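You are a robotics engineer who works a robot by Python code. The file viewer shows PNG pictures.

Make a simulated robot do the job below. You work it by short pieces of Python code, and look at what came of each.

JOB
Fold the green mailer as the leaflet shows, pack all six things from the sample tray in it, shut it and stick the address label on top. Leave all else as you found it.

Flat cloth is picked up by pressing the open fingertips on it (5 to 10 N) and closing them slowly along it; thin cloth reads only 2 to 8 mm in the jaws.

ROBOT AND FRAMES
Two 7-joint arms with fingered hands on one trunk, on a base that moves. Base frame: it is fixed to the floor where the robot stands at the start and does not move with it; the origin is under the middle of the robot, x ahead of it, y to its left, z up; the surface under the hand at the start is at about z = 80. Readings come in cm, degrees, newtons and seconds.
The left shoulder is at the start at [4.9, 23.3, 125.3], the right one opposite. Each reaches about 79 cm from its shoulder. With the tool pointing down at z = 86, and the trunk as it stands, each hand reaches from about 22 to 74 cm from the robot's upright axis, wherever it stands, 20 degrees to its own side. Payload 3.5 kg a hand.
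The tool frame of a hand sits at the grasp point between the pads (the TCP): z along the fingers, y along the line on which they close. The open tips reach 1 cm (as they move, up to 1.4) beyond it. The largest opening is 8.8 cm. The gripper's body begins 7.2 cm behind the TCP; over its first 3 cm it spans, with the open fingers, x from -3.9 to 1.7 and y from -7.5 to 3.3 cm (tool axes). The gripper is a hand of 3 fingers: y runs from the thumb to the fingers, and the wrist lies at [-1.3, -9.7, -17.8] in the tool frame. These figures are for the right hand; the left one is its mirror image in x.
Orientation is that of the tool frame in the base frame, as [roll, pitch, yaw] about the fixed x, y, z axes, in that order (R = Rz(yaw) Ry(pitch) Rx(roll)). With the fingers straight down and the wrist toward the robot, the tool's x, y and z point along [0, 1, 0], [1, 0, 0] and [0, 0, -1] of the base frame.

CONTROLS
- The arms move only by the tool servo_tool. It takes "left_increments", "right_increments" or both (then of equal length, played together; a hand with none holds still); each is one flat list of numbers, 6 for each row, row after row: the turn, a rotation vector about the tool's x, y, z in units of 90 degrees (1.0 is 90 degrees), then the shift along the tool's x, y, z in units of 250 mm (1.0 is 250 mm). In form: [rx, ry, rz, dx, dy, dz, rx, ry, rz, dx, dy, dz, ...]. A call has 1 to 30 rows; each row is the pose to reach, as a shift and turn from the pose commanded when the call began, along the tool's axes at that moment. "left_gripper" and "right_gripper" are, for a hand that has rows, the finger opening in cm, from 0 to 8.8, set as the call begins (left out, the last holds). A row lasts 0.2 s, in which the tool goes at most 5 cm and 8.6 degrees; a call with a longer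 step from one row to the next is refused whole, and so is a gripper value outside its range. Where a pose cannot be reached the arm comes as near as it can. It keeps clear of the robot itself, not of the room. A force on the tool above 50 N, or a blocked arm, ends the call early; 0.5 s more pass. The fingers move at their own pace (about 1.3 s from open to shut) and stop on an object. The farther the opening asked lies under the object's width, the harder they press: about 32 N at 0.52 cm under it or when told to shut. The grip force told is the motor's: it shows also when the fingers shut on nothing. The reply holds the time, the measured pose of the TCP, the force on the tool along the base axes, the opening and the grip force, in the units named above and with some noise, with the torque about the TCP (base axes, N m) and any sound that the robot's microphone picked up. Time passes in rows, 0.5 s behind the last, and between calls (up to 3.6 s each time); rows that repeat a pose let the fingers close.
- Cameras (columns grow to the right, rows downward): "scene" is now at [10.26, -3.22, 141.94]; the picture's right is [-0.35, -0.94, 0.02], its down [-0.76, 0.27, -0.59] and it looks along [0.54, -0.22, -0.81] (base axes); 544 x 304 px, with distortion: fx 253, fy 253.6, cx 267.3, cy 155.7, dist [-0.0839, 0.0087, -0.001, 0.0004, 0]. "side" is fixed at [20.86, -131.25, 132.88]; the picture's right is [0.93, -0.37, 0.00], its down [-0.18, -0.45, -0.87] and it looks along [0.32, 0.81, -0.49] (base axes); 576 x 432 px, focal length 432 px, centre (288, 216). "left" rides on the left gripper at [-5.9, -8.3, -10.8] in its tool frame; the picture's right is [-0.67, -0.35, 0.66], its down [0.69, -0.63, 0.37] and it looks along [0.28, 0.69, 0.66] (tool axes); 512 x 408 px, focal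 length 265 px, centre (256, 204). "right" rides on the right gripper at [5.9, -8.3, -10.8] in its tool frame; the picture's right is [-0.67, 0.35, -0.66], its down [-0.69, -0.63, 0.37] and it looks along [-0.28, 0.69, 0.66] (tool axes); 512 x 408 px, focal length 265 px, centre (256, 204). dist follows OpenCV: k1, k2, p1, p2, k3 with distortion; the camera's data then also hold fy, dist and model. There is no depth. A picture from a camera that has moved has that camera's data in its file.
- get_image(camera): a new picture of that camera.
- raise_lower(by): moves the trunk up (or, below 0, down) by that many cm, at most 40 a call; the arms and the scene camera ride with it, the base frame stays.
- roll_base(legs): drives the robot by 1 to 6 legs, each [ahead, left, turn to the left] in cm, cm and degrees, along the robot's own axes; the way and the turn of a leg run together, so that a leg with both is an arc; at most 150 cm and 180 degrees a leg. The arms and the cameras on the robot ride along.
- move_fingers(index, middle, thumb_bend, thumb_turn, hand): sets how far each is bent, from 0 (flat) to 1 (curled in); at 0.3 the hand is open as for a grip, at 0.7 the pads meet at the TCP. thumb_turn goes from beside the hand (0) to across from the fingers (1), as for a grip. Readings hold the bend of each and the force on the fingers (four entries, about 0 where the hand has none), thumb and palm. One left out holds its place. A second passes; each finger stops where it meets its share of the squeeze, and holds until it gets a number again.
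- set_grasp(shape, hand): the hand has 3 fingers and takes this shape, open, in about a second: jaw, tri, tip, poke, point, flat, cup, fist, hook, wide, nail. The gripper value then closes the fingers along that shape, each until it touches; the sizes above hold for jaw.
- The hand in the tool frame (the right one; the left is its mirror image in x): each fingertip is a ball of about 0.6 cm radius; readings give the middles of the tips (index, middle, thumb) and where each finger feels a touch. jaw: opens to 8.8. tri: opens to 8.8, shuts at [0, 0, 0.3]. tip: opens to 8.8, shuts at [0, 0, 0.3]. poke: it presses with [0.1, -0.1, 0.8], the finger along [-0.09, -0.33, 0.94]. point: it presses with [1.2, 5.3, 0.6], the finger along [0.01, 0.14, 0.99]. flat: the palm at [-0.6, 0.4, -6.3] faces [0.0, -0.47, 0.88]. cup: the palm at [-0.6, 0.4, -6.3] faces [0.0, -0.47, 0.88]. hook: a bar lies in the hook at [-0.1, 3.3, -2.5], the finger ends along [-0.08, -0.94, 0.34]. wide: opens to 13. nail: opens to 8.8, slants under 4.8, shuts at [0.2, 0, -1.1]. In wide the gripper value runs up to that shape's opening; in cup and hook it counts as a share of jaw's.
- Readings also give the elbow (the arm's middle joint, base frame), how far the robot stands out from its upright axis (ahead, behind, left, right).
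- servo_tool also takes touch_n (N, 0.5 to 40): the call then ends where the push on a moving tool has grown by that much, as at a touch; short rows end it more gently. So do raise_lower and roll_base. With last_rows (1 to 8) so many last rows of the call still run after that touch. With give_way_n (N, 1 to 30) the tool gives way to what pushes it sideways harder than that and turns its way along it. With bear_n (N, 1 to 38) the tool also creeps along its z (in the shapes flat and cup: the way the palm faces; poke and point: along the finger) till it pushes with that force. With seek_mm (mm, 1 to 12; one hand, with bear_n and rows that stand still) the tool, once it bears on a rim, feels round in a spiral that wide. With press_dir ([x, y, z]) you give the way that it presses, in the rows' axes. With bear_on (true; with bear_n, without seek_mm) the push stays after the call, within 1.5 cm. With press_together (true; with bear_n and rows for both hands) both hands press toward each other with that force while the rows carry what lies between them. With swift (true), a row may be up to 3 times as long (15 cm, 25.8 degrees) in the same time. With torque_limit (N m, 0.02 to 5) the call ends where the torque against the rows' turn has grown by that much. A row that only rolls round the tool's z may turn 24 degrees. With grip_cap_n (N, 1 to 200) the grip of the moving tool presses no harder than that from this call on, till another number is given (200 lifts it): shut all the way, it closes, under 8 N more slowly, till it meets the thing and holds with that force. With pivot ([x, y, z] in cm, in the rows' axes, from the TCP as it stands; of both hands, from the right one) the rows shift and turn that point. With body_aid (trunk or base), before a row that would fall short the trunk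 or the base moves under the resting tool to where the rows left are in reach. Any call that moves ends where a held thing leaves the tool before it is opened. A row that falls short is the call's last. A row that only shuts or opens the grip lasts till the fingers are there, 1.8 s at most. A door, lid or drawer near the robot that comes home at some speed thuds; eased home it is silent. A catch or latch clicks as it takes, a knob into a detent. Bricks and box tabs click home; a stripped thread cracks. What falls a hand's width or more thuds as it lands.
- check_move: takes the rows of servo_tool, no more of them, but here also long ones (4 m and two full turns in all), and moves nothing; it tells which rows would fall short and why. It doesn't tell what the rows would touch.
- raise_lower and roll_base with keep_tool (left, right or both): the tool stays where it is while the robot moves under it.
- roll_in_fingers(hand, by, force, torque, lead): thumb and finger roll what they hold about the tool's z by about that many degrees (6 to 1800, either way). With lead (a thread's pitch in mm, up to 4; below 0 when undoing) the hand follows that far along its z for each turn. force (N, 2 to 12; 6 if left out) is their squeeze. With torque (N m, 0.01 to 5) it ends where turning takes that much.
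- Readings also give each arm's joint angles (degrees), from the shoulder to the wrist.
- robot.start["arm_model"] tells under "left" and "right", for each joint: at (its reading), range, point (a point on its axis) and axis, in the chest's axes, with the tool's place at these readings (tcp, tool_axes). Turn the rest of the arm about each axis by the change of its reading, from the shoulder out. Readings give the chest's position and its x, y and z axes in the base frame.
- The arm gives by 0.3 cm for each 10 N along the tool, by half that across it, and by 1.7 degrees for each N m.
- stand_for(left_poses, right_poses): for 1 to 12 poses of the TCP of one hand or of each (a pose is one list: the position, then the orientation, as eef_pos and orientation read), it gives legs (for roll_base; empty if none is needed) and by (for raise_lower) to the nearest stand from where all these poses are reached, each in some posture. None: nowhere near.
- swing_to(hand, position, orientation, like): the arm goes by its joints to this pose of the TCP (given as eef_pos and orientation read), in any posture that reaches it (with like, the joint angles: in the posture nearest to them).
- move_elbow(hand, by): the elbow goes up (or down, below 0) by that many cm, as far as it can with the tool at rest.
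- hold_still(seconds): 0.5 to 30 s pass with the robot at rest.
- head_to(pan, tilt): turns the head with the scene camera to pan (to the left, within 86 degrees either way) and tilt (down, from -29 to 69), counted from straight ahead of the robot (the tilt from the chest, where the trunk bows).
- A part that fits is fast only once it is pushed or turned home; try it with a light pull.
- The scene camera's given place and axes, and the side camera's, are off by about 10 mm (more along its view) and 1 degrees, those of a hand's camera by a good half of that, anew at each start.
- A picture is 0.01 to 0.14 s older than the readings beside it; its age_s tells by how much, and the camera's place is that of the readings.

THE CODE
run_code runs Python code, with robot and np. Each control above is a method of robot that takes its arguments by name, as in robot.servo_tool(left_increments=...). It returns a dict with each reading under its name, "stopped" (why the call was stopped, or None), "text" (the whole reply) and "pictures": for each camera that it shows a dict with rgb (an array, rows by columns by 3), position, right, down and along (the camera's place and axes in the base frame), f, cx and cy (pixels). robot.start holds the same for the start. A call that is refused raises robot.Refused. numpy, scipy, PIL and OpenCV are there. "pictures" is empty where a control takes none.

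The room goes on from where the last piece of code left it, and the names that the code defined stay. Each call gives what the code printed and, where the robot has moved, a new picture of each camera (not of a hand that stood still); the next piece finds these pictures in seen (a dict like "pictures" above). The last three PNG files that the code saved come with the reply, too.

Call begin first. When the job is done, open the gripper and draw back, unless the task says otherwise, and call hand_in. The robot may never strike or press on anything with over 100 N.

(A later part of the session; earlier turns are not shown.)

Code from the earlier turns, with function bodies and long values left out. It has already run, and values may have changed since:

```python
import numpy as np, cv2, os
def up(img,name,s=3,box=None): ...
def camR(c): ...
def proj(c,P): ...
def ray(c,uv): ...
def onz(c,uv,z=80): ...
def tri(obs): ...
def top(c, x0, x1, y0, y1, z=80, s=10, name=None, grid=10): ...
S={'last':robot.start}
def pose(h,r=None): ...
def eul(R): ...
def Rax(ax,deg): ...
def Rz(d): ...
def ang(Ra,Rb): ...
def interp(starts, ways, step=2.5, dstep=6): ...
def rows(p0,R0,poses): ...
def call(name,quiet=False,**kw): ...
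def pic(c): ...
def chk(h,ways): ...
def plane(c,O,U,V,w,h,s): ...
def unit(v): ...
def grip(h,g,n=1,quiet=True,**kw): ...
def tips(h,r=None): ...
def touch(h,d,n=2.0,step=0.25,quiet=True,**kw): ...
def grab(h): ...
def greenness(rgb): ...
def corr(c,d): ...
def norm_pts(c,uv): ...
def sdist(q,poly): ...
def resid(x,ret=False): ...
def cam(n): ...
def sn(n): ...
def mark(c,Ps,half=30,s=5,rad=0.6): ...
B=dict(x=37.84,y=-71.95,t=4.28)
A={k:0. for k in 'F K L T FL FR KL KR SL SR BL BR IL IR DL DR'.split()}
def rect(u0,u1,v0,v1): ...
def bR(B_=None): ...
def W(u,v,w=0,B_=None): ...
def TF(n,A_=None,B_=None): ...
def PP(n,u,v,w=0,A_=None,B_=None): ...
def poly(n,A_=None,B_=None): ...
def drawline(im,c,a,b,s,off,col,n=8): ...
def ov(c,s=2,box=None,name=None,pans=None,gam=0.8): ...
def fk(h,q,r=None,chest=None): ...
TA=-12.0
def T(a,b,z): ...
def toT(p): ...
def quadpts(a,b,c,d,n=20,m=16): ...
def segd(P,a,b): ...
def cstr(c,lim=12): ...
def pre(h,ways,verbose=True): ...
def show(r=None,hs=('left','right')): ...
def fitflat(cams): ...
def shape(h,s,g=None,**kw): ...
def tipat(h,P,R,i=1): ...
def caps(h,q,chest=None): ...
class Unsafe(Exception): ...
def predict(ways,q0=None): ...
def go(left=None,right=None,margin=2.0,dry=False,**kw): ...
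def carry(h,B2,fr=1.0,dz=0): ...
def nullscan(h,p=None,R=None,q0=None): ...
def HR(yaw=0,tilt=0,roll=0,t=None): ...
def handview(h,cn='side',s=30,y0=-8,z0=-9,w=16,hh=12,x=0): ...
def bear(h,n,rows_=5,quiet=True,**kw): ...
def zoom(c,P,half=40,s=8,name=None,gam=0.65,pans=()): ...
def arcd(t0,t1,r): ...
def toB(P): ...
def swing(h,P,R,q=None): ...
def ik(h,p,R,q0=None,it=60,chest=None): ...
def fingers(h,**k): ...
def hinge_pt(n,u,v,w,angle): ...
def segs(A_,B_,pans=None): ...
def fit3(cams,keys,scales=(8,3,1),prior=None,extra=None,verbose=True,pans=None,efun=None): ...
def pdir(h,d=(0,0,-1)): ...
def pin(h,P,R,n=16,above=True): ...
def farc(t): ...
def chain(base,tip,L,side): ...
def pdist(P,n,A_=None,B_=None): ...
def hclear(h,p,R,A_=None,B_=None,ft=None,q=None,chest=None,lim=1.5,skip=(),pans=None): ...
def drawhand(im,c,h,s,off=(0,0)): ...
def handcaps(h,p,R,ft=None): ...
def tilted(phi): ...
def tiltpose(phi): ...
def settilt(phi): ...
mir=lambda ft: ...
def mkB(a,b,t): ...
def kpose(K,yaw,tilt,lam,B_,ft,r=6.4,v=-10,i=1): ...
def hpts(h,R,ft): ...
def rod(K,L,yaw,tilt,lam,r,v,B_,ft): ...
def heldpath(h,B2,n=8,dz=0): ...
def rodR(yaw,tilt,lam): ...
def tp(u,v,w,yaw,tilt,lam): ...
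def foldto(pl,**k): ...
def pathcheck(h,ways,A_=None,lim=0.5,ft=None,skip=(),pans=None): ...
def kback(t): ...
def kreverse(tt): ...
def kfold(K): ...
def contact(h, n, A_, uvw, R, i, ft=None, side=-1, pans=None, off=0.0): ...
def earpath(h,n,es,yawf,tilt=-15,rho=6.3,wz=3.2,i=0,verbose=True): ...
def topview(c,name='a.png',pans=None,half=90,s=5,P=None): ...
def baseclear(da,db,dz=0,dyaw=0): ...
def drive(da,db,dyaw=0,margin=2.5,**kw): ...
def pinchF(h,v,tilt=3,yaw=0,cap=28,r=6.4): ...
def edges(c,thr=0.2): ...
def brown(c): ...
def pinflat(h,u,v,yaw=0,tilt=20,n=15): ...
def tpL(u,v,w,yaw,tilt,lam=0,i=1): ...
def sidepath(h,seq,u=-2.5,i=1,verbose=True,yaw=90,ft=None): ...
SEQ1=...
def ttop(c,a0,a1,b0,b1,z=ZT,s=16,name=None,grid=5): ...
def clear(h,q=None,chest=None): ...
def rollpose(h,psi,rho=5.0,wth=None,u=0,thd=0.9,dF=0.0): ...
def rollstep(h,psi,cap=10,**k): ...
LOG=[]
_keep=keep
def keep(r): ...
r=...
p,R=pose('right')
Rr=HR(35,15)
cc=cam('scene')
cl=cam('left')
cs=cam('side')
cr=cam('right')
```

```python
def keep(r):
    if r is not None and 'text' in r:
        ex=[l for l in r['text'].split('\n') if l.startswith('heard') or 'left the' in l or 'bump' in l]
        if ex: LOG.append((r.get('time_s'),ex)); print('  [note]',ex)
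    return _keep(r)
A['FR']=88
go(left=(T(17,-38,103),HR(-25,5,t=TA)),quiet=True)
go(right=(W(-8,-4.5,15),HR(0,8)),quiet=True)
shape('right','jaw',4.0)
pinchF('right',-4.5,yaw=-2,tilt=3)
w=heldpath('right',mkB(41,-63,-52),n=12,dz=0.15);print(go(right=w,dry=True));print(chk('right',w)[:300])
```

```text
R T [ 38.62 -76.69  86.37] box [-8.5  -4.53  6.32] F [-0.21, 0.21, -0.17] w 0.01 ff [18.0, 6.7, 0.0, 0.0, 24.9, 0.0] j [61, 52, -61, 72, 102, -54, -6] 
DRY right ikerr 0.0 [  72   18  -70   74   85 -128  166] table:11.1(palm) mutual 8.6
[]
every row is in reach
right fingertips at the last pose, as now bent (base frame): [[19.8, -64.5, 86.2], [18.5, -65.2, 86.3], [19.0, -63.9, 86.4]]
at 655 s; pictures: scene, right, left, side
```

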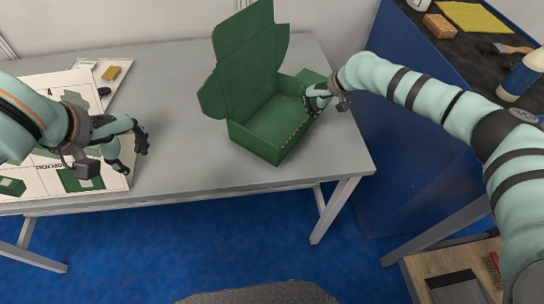

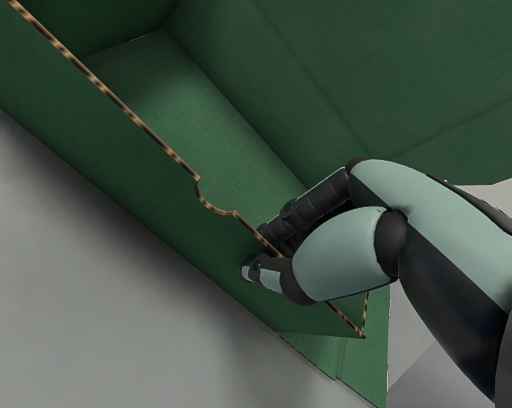

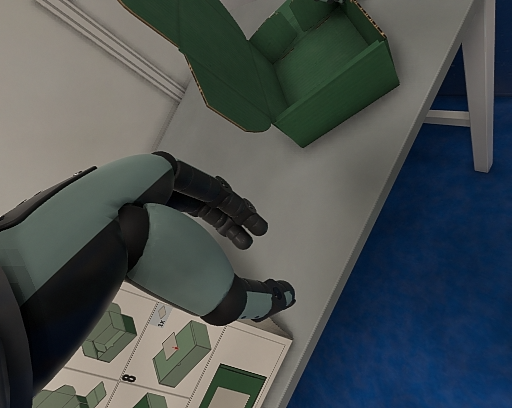

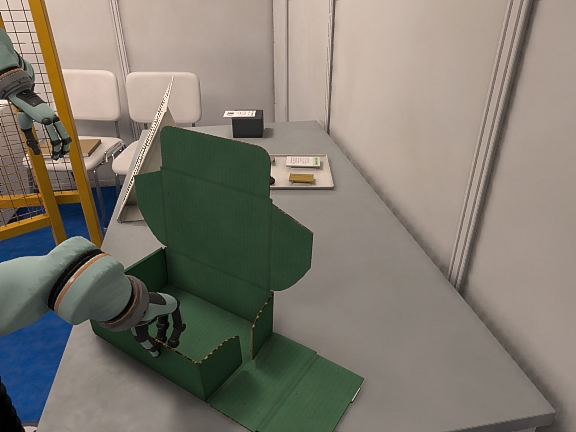

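```python
go(right=w[:6],step=0.7,dstep=2.2,quiet=True);B.update(mkB(41,-65,3))
fit3([cam('side'),cam('scene')],['x','y','t'],scales=(20,8,3,1))
go(right=w[6:],step=0.7,dstep=2.2);B.update(mkB(41,-63,-45))
cs=cam('side');cc=cam('scene');cl=cam('left')
fit3([cs,cc],['x','y','t'],scales=(20,8,3,1));fit3([cs,cc,cl],['x','y','t','K','L','F','FR','KR'],scales=(4,2,1))
ov(cc,3,(150,10,420,240),'a.png');
```

```text
FIT [ 43.3  -62.26  80.05] t 6.2  med 0.94 in 0.62
R T [ 32.15 -59.11  86.44] box [-10.75   4.34   6.39] F [0.5, 0.0, 0.3] w 0.01 ff [17.6, 8.9, 0.0, 0.0, 26.2, 0.0] j [71, 18, -69, 74, 85, -130, 166] 
FIT [ 41.36 -62.21  80.05] t -48.8  med 0.64 in 0.85
FIT [ 41.33 -62.19  80.05] t -49.0 K=87.8(0.8) L=-1.8(1.0) F=89.6(0.6) FR=86.0(0.8) KR=78.7(0.4) med 0.47 in 0.86
at 666 s; pictures: scene, right, side, a.png
```

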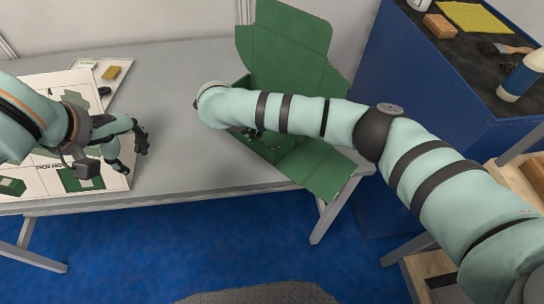

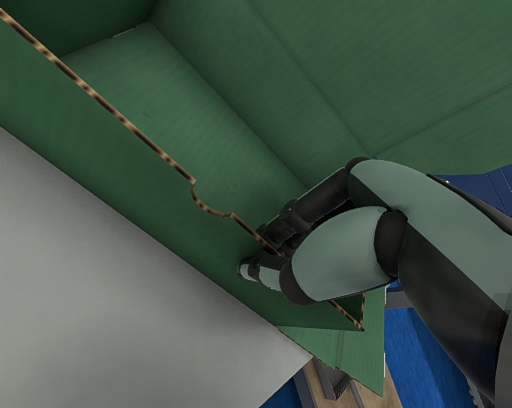

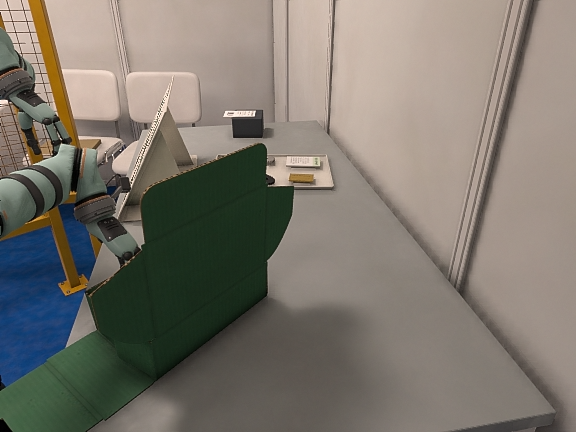

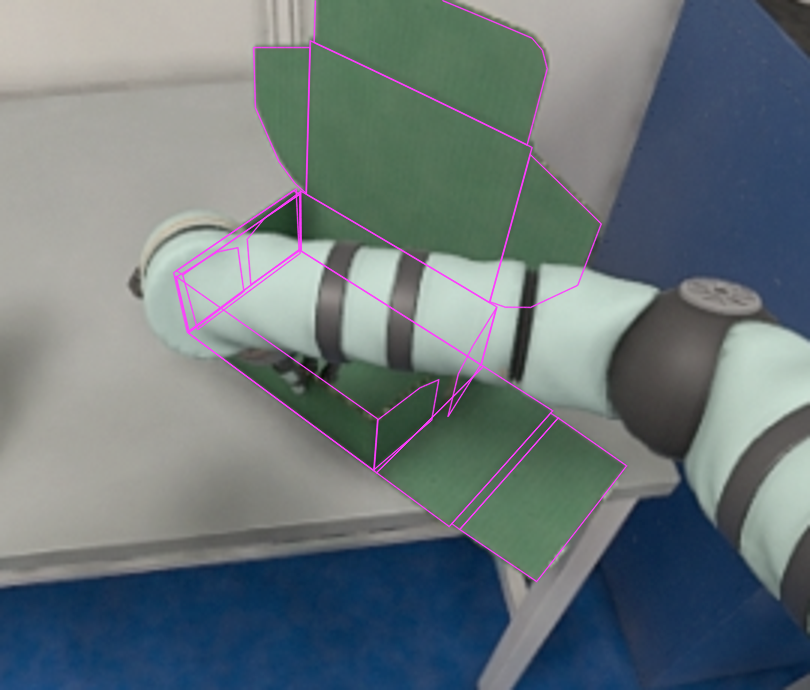

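```python
grip('right',3.5);grip('right',3.5)
p,R=pose('right');w=[(p+[0,0,5],R),(T(22,-70,97),HR(-5,5,t=TA)),(T(14,-86,96),HR(25,-5,t=TA))]
print(pathcheck('right',w));go(right=w)
shape('right','flat');shape('left','flat')
drive(7,-1)
fit3([cam('side'),cam('scene')],['x','y','t','K','L','F'],scales=(6,2,1))
for yaw in (10,25):
    Rl=HR(yaw,21);w=[tipat('left',W(0.6,4,17),Rl),tipat('left',W(0.6,4,1),Rl)];print(pathcheck('left',w));go(left=w,dry=True)
```

```text
{}
Traceback (most recent call last):
  File "code108", line 4, in <module>
    print(pathcheck('right',w));go(right=w)
                                ~~^^^^^^^^^
  File "code25", line 41, in go
    if bad: raise Unsafe(str(bad))
            ^^^^^^^^^^^^^^^^^^^^^^
Unsafe: [('right', 'post', (0.2580117362902037, 'upper'))]
at 668 s; pictures: scene, right, side
```

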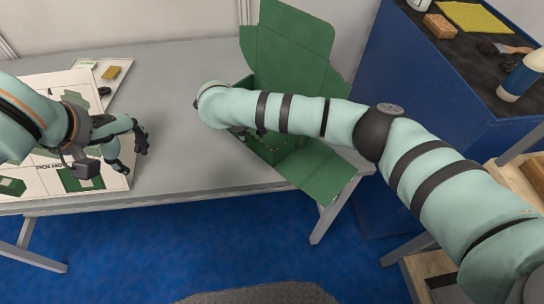

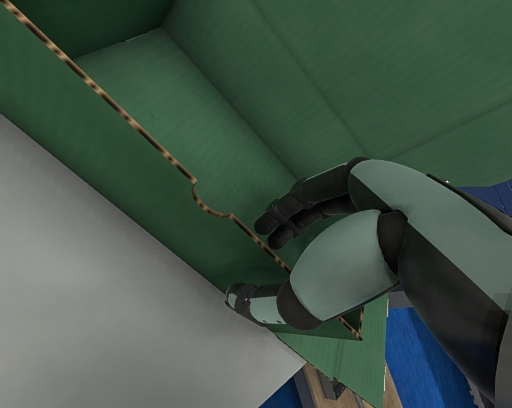

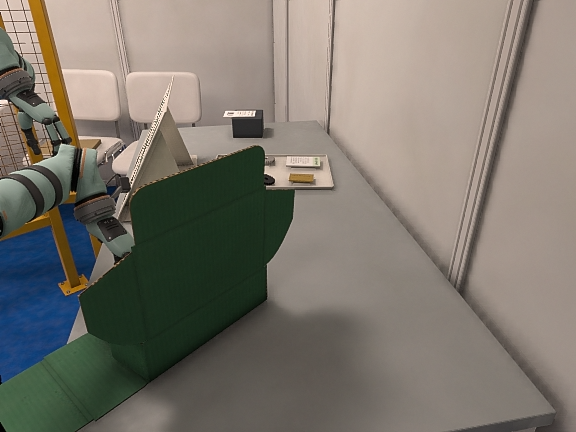

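```python
go(right=w[:2])
nullscan('right')
```

```text
R T [ 22.25 -70.03  96.97] box [ -6.59 -19.55  16.92] F [0.0, -0.6, -0.6] w 3.52 ff [0.1, 0.0, 0.0, 0.0, 0.0, 0.0] j [57, 56, -50, 129, 85, -117, 119] 
-8 [  0.97 -86.2   95.28] [  34   21  -17  127   89 -163  114]  0.0
-7 [  0.97 -86.2   95.27] [  34   21  -17  127   89 -163  114]  0.0
-6 [  0.96 -86.17  95.26] [  34   21  -17  127   89 -163  114]  0.0
-5 [  1.89 -89.08  97.22] [  36   28  -21  127   88 -155  114]  0.0
-4 [  2.8  -91.67  99.58] [  39   35  -26  128   88 -147  115]  0.0
-3 [  3.65 -93.85 102.26] [  42   41  -31  128   87 -139  116]  0.0
-2 [  4.43 -95.58 105.13] [  46   47  -37  128   86 -131  116]  0.0
-1 [  5.13 -96.86 108.1 ] [  51   52  -43  128   85 -124  117]  0.0
1 [  6.24 -98.18 113.96] [  62   59  -57  129   83 -110  119]  0.0
2 [  6.67 -98.32 116.71] [  69   62  -65  129   82 -104  119]  0.0
3 [  7.03 -98.18 119.32] [ 75  64 -73 129  81 -98 120]  0.0
4 [  7.34 -97.8  121.81] [ 82  65 -81 129  80 -93 121]  0.0
5 [  7.59 -97.19 124.21] [ 89  66 -89 129  79 -87 122]  0.0
6 [  7.8  -96.37 126.54] [ 96  65 -97 129  77 -82 123]  0.0
7 [  7.96 -95.31 128.82] [ 103   64 -105  129   76  -77  125]  0.0
8 [  8.07 -93.99 131.07] [ 109   63 -113  129   74  -71  126]  0.0
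at 671 s; pictures: scene, right, side
```

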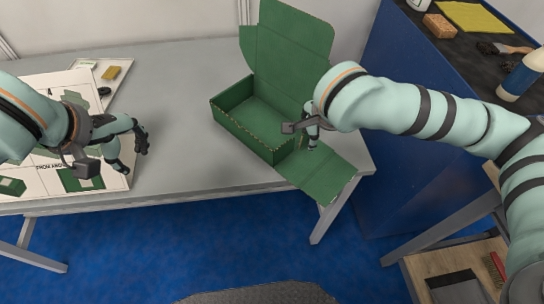

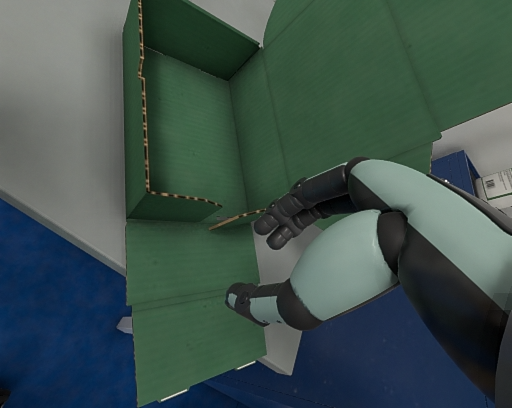

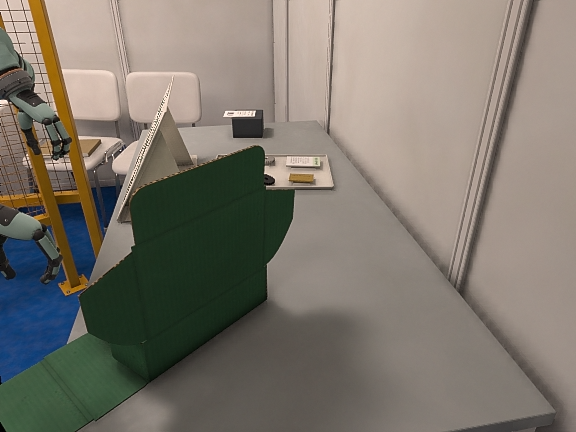

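```python
call('move_elbow',hand='right',by=-12,quiet=True)
go(right=(T(19,-76,93),HR(35,-10,t=TA)))
r=call('move_elbow',hand='right',by=-8,quiet=True);print(toT(r['right_elbow']))
go(right=(T(13,-83,90),HR(40,-12,t=TA)))
shape('right','flat');shape('left','flat')
drive(6,0)
fit3([cam('side'),cam('scene')],['x','y','t','K','L','F'],scales=(6,2,1))
for yaw in (10,25):
    Rl=HR(yaw,21);w=[tipat('left',W(0.6,4,17),Rl),tipat('left',W(0.6,4,1),Rl)];print(pathcheck('left',w));go(left=w,dry=True)
```

```text
R T [ 18.97 -75.92  93.22] box [ -4.31 -25.88  13.17] F [0.1, -0.9, -1.1] w 3.52 ff [0.0, 0.1, 0.0, 0.0, 0.0, 0.0] j [7, 40, -3, 134, 74, -88, 27] 
[-12.39 -85.31  89.84]
R T [ 13.14 -83.09  90.02] box [ -2.71 -34.98   9.97] F [-0.5, -1.0, -0.5] w 3.52 ff [0.1, 0.0, 0.0, 0.0, 0.0, 0.0] j [-4, 15, 24, 133, 94, -110, 0] 
robot [-15.28 -54.07   0.  ] 0.1999999999999993 None
FIT [ 41.   -62.53  80.05] t -51.9 K=88.2(1.0) L=-1.9(1.2) F=83.6(1.7) med 0.46 in 0.91
{'base/mid2': (0.2, '27/27')}
DRY left ikerr 0.0 [ 62  10 -49  60  73 -90  35] leaflet:10.9(fore) table:6.2(palm) mutual 22.2
{'base/mid2': (0.2, '28/28')}
DRY left ikerr 0.0 [ 64   9 -53  62  71 -91  56] leaflet:11.7(fore) table:6.2(palm) mutual 18.7
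at 682 s; pictures: scene, right, left, side
```

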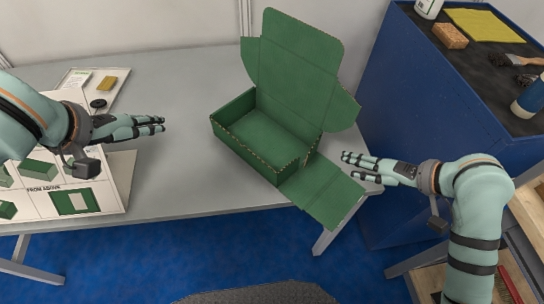

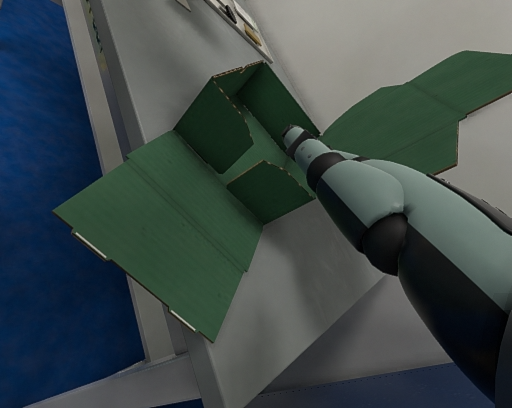

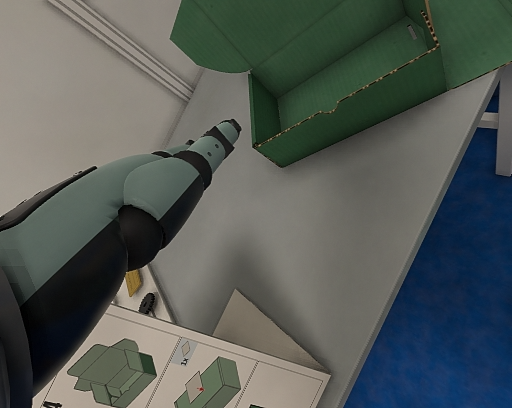

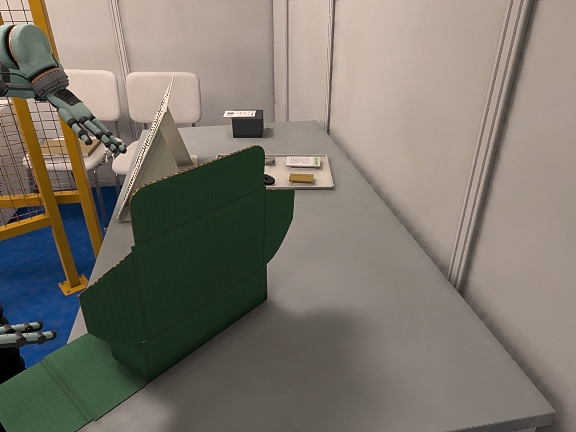

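```python
A['F']=87
Rl=HR(14,21);go(left=tipat('left',W(0.6,3,17),Rl),quiet=True)
pinflat('left',0.6,3,14,21)
fit3([cam('side'),cam('scene'),cam('right')],['x','y','t','K','L','F','FR','KR'],scales=(4,2,1))
ftR=np.array(S['last']['right_fingertips'])
wS=sidepath('right',SEQ1,u=-0.5)
w0=[tp(-0.5,-32.3,5,90,-15,0),tp(-0.5,-32,-2.4,90,-25,0),(wS[0][0]+[0,0,-0.5],wS[0][1])]
print(pathcheck('right',w0));print(chk('right',w0+wS)[:300]);print(go(right=w0+wS,dry=True))
p,R=w0[-1];print(toT(p+ftR@R.T))
```

```text
L T [ 36.64 -56.58  81.74] box [-7.37  0.25  1.69] F [-1.71, 2.38, 12.43] w 0.02 ff [0.0, 14.6, 0.0, 0.1, 0.0, 0.0] j [61, 11, -52, 64, 70, -86, 42] table:5.5(palm)
FIT [ 41.15 -62.85  80.05] t -51.9 K=87.0(0.6) L=-0.7(0.7) F=86.6(0.4) FR=89.4(11.6) KR=80.2(2.1) med 0.57 in 0.85
(0, 0) idx1 [ -2.2 -29.3] [-15  -8  35 105  95 -93 -61] 0.0  mut 24.9 {}
(10, 10) idx1 [ -2.2 -29.4] [-16  -7  33 114  96 -95 -51] 0.0  mut 23.0 {}
(25, 18) idx1 [ -2.2 -28.6] [-16  -5  30 124  93 -97 -38] 0.0  mut 19.2 {}
(40, 22) mid2 [ -0.5 -26. ] [-13  -3  26 129  89 -98 -27] 0.0  mut 16.1 {}
(55, 25) mid2 [ -0.5 -26. ] [  -8   -2   23  132   84 -101  -18] 0.0  mut 13.0 {}
(70, 25) mid2 [ -0.5 -26. ] [  -2   -1   19  132   79 -104  -10] 0.0  mut 10.2 {}
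(82, 27) mid2 [ -0.5 -26.1] [   2   -1   15  130   74 -106   -5] 0.0  mut 8.1 {}
(90, 32) mid2 [ -0.5 -26.1] [   6   -1   13  128   70 -107   -2] 0.0  mut 6.9 {}
(90, 50) mid2 [ -0.5 -26.4] [   9    0   10  126   67 -111    2] 0.0  mut 6.3 {}
(90, 70) mid2 [ -0.5 -26.6] [  12    0    8  123   65 -114    5] 0.0  mut 5.4 {}
(90, 90) mid2 [ -0.5 -26.6] [  13   -1    7  120   62 -114    5] 0.0  mut 5.4 {}
{'IR/idx1': (0.4, '20/20')}
every row is in reach
right fingertips at the last pose, as now bent (base frame): [[19.7, -71.1, 90.3], [21.0, -72.6, 89.5], [15.4, -70.6, 91.8]]
DRY right ikerr 0.0 [  14   -4    9  120   61 -116    3] table:6.4(palm) mutual 6.9
[]
[[ 18.12 -78.09  77.31]
 [ 19.71 -79.02  76.64]
 [ 13.5  -78.59  77.38]]
at 693 s; pictures: scene, left, side
```

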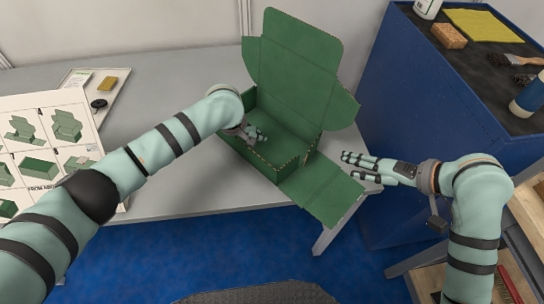

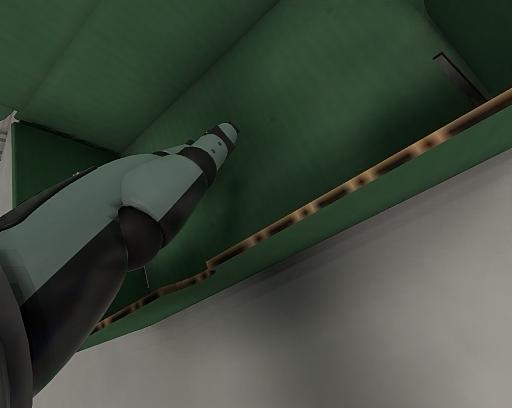

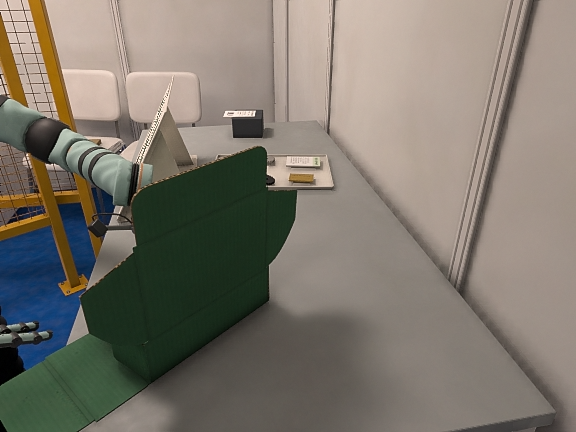

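```python
A['FR']=87
go(right=w0[:2],step=1.5,quiet=True);go(right=w0[2],step=0.6,touch_n=4)
for k in (0,2,4):
    r=go(right=wS[k:k+2] if k<4 else wS[4:5],step=0.8,dstep=3,hold=2,quiet=True);print(r['right_finger forces'],r['right_mean force'],r['stopped'])
A.update(SR=60,BR=6,IR=5)
fit3([cam('side'),cam('scene'),cam('right')],['x','y','t','K','F','SR','BR','IR'],scales=(10,5,2,1))
if abs(A['SR']-60)<8:
    for k in range(5,11):
        r=go(right=wS[k],step=0.7,dstep=3,hold=2,quiet=True);print(SEQ1[k],r['right_finger forces'],r['right_mean force'],r['stopped'])
    A.update(SR=90,BR=44,IR=42,FR=90,KR=90)
    cc=cam('scene');cr=cam('right');cs=cam('side');fit3([cs,cc,cr],['x','y','t','K','F','SR','BR','IR'],scales=(6,3,1))
```

```text
R T [ 13.81 -82.94  71.71] box [ -1.06 -33.92  -8.34] F [-1.0, 0.2, -0.5] w 0.0 ff [0.0, 0.0, 0.0, 0.0, 0.1, 0.1] j [-23, 12, 13, 103, 100, -63, -65] table:6.2(palm)
[0.7, 0.0, 0.0, 0.1, 0.0, 0.0] [0.17, -0.34, -0.39] None
[0.0, 1.1, 0.0, 0.0, 0.0, 0.0] [-0.95, 0.0, -0.92] None
[0.1, 0.9, 0.0, 0.0, 0.1, 0.0] [-0.63, 0.17, -0.21] None
FIT [ 41.23 -62.89  80.05] t -52.0 K=86.8(0.1) F=87.2(0.5) SR=63.3(0.5) BR=3.6(7.6) IR=6.2(8.7) med 0.62 in 0.83
(70, 25, 4.5, -20) [0.0, 0.6, 0.0, 0.1, 0.0, 0.0] [-0.81, -0.3, -0.45] None
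(82, 27, 4.5, -18) [0.0, 0.6, 0.1, 0.0, 0.0, 0.1] [-0.73, -0.54, -0.27] None
(90, 32, 4.6, -16) [0.1, 1.8, 0.1, 0.1, 0.0, 0.0] [-1.56, -0.91, 0.28] None
(90, 50, 4.8, -12) [0.0, 2.2, 0.0, 0.0, 0.1, 0.1] [-1.49, -0.91, 0.93] None
(90, 70, 5, -8) [0.0, 2.0, 0.1, 0.0, 0.0, 0.0] [-0.28, -0.03, 2.01] None
(90, 90, 5, -5) [0.0, 1.7, 0.1, 0.0, 0.0, 0.1] [1.07, -0.13, 1.85] None
FIT [ 41.2  -62.9   80.05] t -52.0 K=86.8(0.1) F=87.9(0.3) SR=88.5(0.5) BR=41.1(8.6) IR=35.8(9.6) med 0.53 in 0.84
at 717 s; pictures: scene, right, side
```

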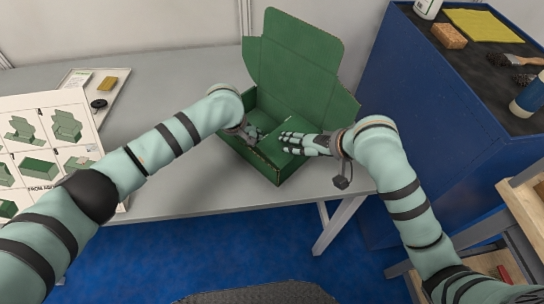

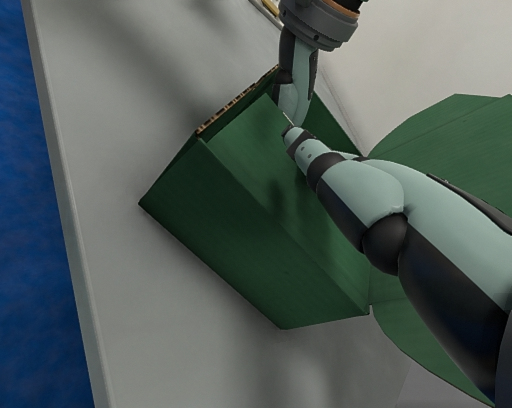

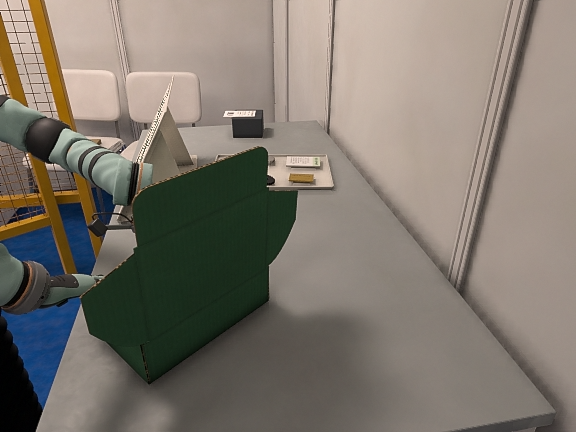

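```python
wb=sidepath('right',[(90,70,5,-8),(86,50,4.8,-12),(75,40,4.6,-16),(62,35,4.5,-18),(48,30,4.5,-20)],u=-0.5,verbose=False)
go(right=wb,step=1.2,quiet=True)
p,R=pose('right');go(right=(p+bR()@[0,-6,4],R),quiet=True)
shape('right','jaw',7.0)
A.update(SR=65,BR=21,IR=21,FR=85,KR=85)
cc=cam('scene');cr=cam('right');cs=cam('side');fit3([cs,cc,cr],['x','y','t','K','F','SR','BR','IR'],scales=(15,6,3,1),prior={'BR':8,'IR':8})
for psi in (75,90,105,120): print(psi,hclear('left',*pose('left'),dict(A,SR=90,BR=psi/2,IR=psi/2),lim=3,pans=['IR']))
w2=sidepath('right',[(55,36,5,-34),(66,42,5,-35),(80,48,5,-36),(90,60,5,-37),(90,75,5,-38)],u=0.7)
print(pathcheck('right',w2[:1]))
```

```text
FIT [ 41.22 -62.79  80.05] t -52.1 K=86.7(0.1) F=86.9(0.6) SR=66.0(0.5) BR=22.4(3.6) IR=21.3(3.7) med 0.52 in 0.84
75 {'IR/palm': 3.0, 'table/idx2': 0.7, 'table/mid2': 0.0, 'table/mid1': 1.4}
90 {'IR/th1': 2.7, 'IR/th0': 2.3, 'table/idx2': 0.7, 'table/mid2': 0.0, 'table/mid1': 1.4}
105 {'IR/th2': 2.6, 'IR/th1': 2.4, 'IR/th0': 2.4, 'table/idx2': 0.7, 'table/mid2': 0.0, 'table/mid1': 1.4}
120 {'IR/th2': 2.8, 'IR/th1': 2.9, 'table/idx2': 0.7, 'table/mid2': 0.0, 'table/mid1': 1.4}
(55, 36) mid1 [  0.7 -28.1] [-10  19   8 128  82 -64 -21] 0.0  mut 12.7 {}
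(66, 42) idx2 [ -0.8 -26.5] [ -4  17   6 126  77 -64 -18] 0.0  mut 10.3 {}
(80, 48) idx2 [ -0.8 -26.5] [  0  14   3 122  72 -63 -18] 0.0  mut 8.2 {}
(90, 60) idx2 [ -0.8 -26.5] [  4  11   1 116  69 -60 -22] 0.0  mut 7.3 {}
(90, 75) idx2 [ -0.8 -26.5] [  4  10   1 113  70 -57 -26] 0.0  mut 6.6 {'SR/th2': 0.6}
{}
at 723 s; pictures: scene, right, side
```

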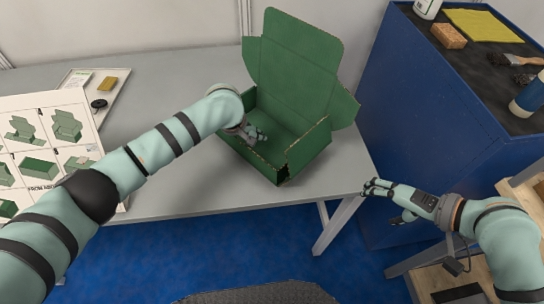

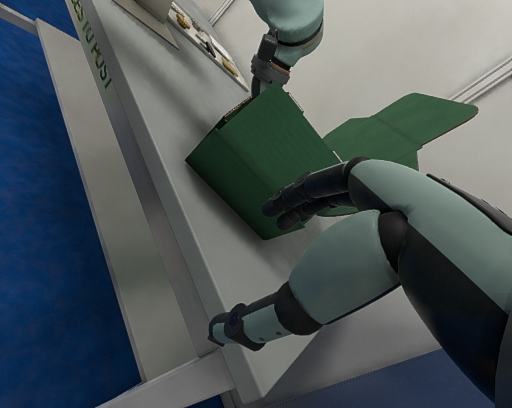

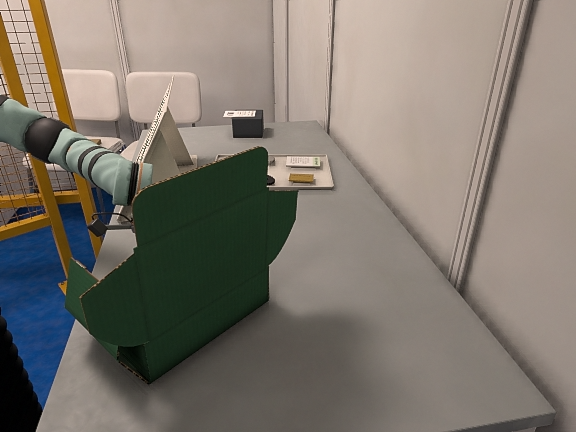

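```python
go(right=w2[0],step=1.8,quiet=True)
r=go(right=w2[1:]+[rollpose('right',90)[:2]],step=0.7,dstep=3,hold=2)
for psi in (102,114,126,138,150,160,170): rollstep('right',psi,dF=-0.1)
print(toB(tips('right')))
```

```text
R T [ 33.04 -69.26  87.63] box [  0.09 -10.43   7.58] F [-1.36, 0.48, 1.88] w 7.07 ff [0.6, 0.8, 0.0, 0.1, 0.2, 0.0] j [4, 13, -1, 110, 72, -52, -29] 
102 op 6.6 6.36 [1.5, 0.4, 0.0, 0.1, 3.8, 0.0] [-1.69, -1.44, 3.25] None []
114 op 6.1 5.94 [1.2, 0.3, 0.0, 0.1, 3.4, 0.0] [-3.54, -1.4, 3.48] None []
126 op 5.4 5.36 [0.8, 0.7, 0.0, 0.0, 2.5, 0.0] [-2.35, -0.91, 2.92] None []
138 op 4.6 4.43 [1.4, 0.6, 0.0, 0.0, 2.5, 0.0] [-0.38, -1.45, 2.76] None []
150 op 3.8 3.54 [1.6, 0.6, 0.0, 0.1, 3.2, 0.0] [-1.16, -0.34, 2.64] None []
160 op 3.0 2.95 [1.3, 0.7, 0.0, 0.0, 1.9, 0.1] [-2.26, -0.96, 2.27] None []
170 op 2.2 2.36 [4.7, 2.7, 0.1, 0.1, 7.8, 0.0] [-0.83, -0.22, 2.35] None []
[[ -0.4  -10.07   3.86]
 [  1.09 -10.11   3.68]
 [  0.1  -13.33   3.27]]
at 741 s; pictures: scene, right, side
```

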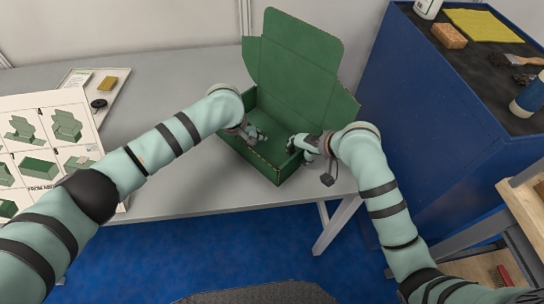

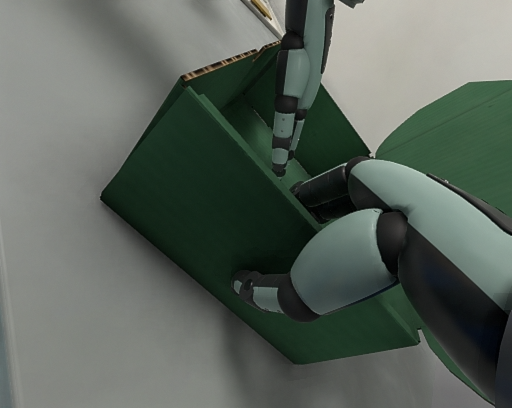

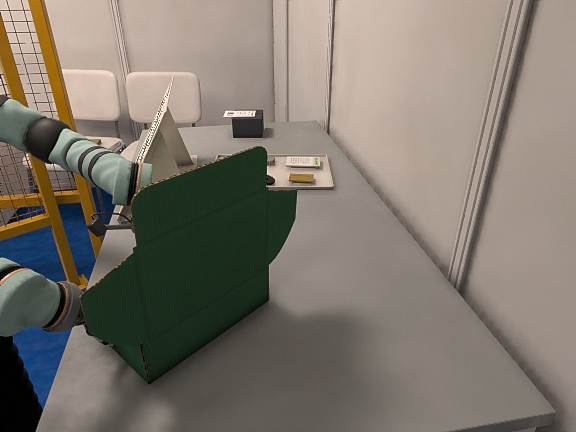

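```python
def nudge(h,d,n=3,quiet=False):
    p,R=pose(h); d=np.array(d,float); k=max(1,int(np.linalg.norm(d)/0.25))
    r=keep(robot.servo_tool(**{h+'_increments':rows(p,R,[(p+d*(i+1)/k,R) for i in range(k)]+[(p+d,R)]*n)}))
    if not quiet: show(r,(h,))
    return r
grip('right',0,n=3,grip_cap_n=14)
nudge('right',bR()@[0,-0.15,0.3])
for cap in (21,27,200):
    r=grip('right',0,n=5,grip_cap_n=cap);show(r,('right',));print(toB(tips('right')))
    if r['right_grip_width']<1.15: break
```

```text
R T [ 31.85 -70.06  83.92] box [ -0.02 -11.86   3.87] F [0.15, 0.11, -0.18] w 2.07 ff [7.1, 3.1, 0.0, 0.0, 10.7, 0.0] j [14, 15, -6, 110, 59, -85, 4] 
R T [ 31.84 -70.05  83.95] box [ -0.03 -11.86   3.9 ] F [-0.39, 0.69, 0.17] w 1.75 ff [10.9, 5.8, 0.1, 0.1, 17.6, 0.0] j [14, 15, -6, 110, 59, -85, 4] 
[[ -0.43 -10.38   3.92]
 [  0.85 -10.33   3.93]
 [  0.01 -13.32   3.47]]
R T [ 31.82 -70.1   83.97] box [ -0.01 -11.91   3.92] F [-1.61, 0.69, -0.11] w 1.45 ff [14.2, 7.9, 0.1, 0.0, 24.0, 0.0] j [14, 15, -6, 110, 59, -85, 4] 
[[ -0.43 -10.7    3.84]
 [  0.8  -10.6    3.81]
 [  0.   -13.32   3.52]]
R T [ 31.72 -70.2   83.78] box [  0.01 -12.05   3.73] F [-4.37, -1.11, 0.05] w 0.92 ff [15.2, 6.9, 0.0, 0.0, 26.7, 0.0] j [14, 16, -6, 110, 59, -86, 4] 
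[[ -0.42 -11.35   3.61]
 [  0.91 -11.22   3.66]
 [  0.   -12.76   3.51]]
at 747 s; pictures: scene, right, side
```

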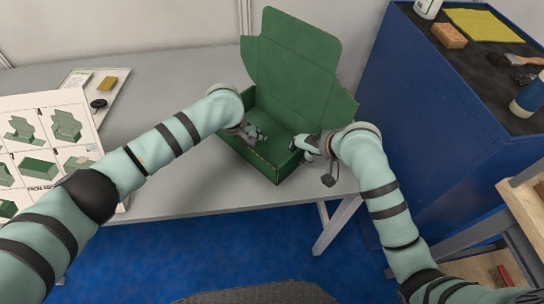

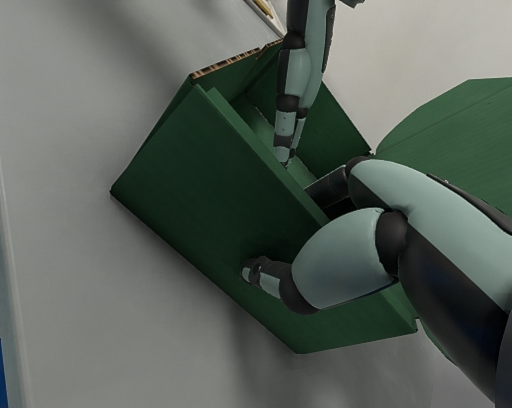

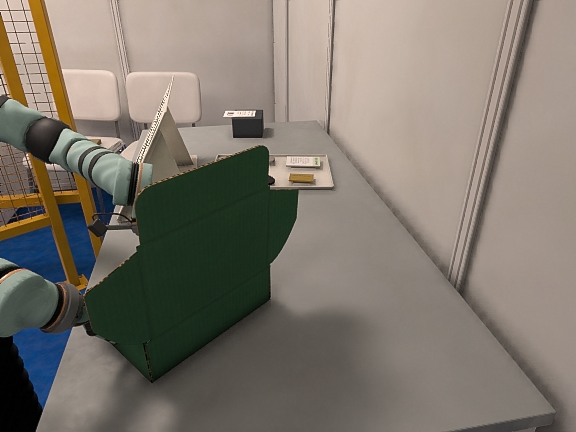

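```python
nudge('right',bR()@[0,-0.2,-0.35]);nudge('right',[0,0,0.2])
for g in (1.6,2.3,3.2):
    r=grip('right',g,n=4);print(r['right_grip_width'],r['right_finger forces'])
A.update(SR=90,BR=90,IR=90,FR=90,KR=90)
p,R=pose('right');go(right=[(p+[0,0,7.5],R),(p+bR()@[-3,-9,12],R)],quiet=True)
p,R=pose('left');go(left=[(p+[0,0,2],R),(p+bR()@[-1,1,11],R),(p+bR()@[-2,7,13],R)],quiet=True)
cc=cam('scene');cl=cam('left');cs=cam('side');cr=cam('right');fit3([cs,cc,cl,cr],['x','y','t','K','L','F','SL','SR'],scales=(6,3,1))
ov(cl,2,name='a.png',pans=[]);
```

```text
R T [ 31.7  -70.3   83.67] box [  0.08 -12.12   3.62] F [-2.2, -1.98, 2.24] w 0.92 ff [17.3, 8.3, 0.0, 0.1, 28.7, 0.1] j [13, 16, -6, 110, 59, -85, 4] 
R T [ 31.71 -70.3   83.7 ] box [  0.09 -12.12   3.65] F [-2.02, -1.57, 0.17] w 0.92 ff [17.1, 8.2, 0.0, 0.0, 27.9, 0.0] j [13, 16, -6, 110, 59, -85, 4] 
  [note] ['heard: click, click']
1.3 [0.0, 0.0, 0.1, 0.0, 0.1, 0.0]
2.1 [0.0, 0.1, 0.0, 0.1, 0.1, 0.0]
3.03 [0.1, 0.0, 0.1, 0.0, 0.0, 0.1]
FIT [ 40.84 -62.83  80.05] t -50.8 K=88.6(0.4) L=-1.5(0.6) F=84.8(0.2) SL=89.8(0.3) SR=88.2(1.4) med 0.72 in 0.84
at 758 s; pictures: scene, right, left, side, a.png
```

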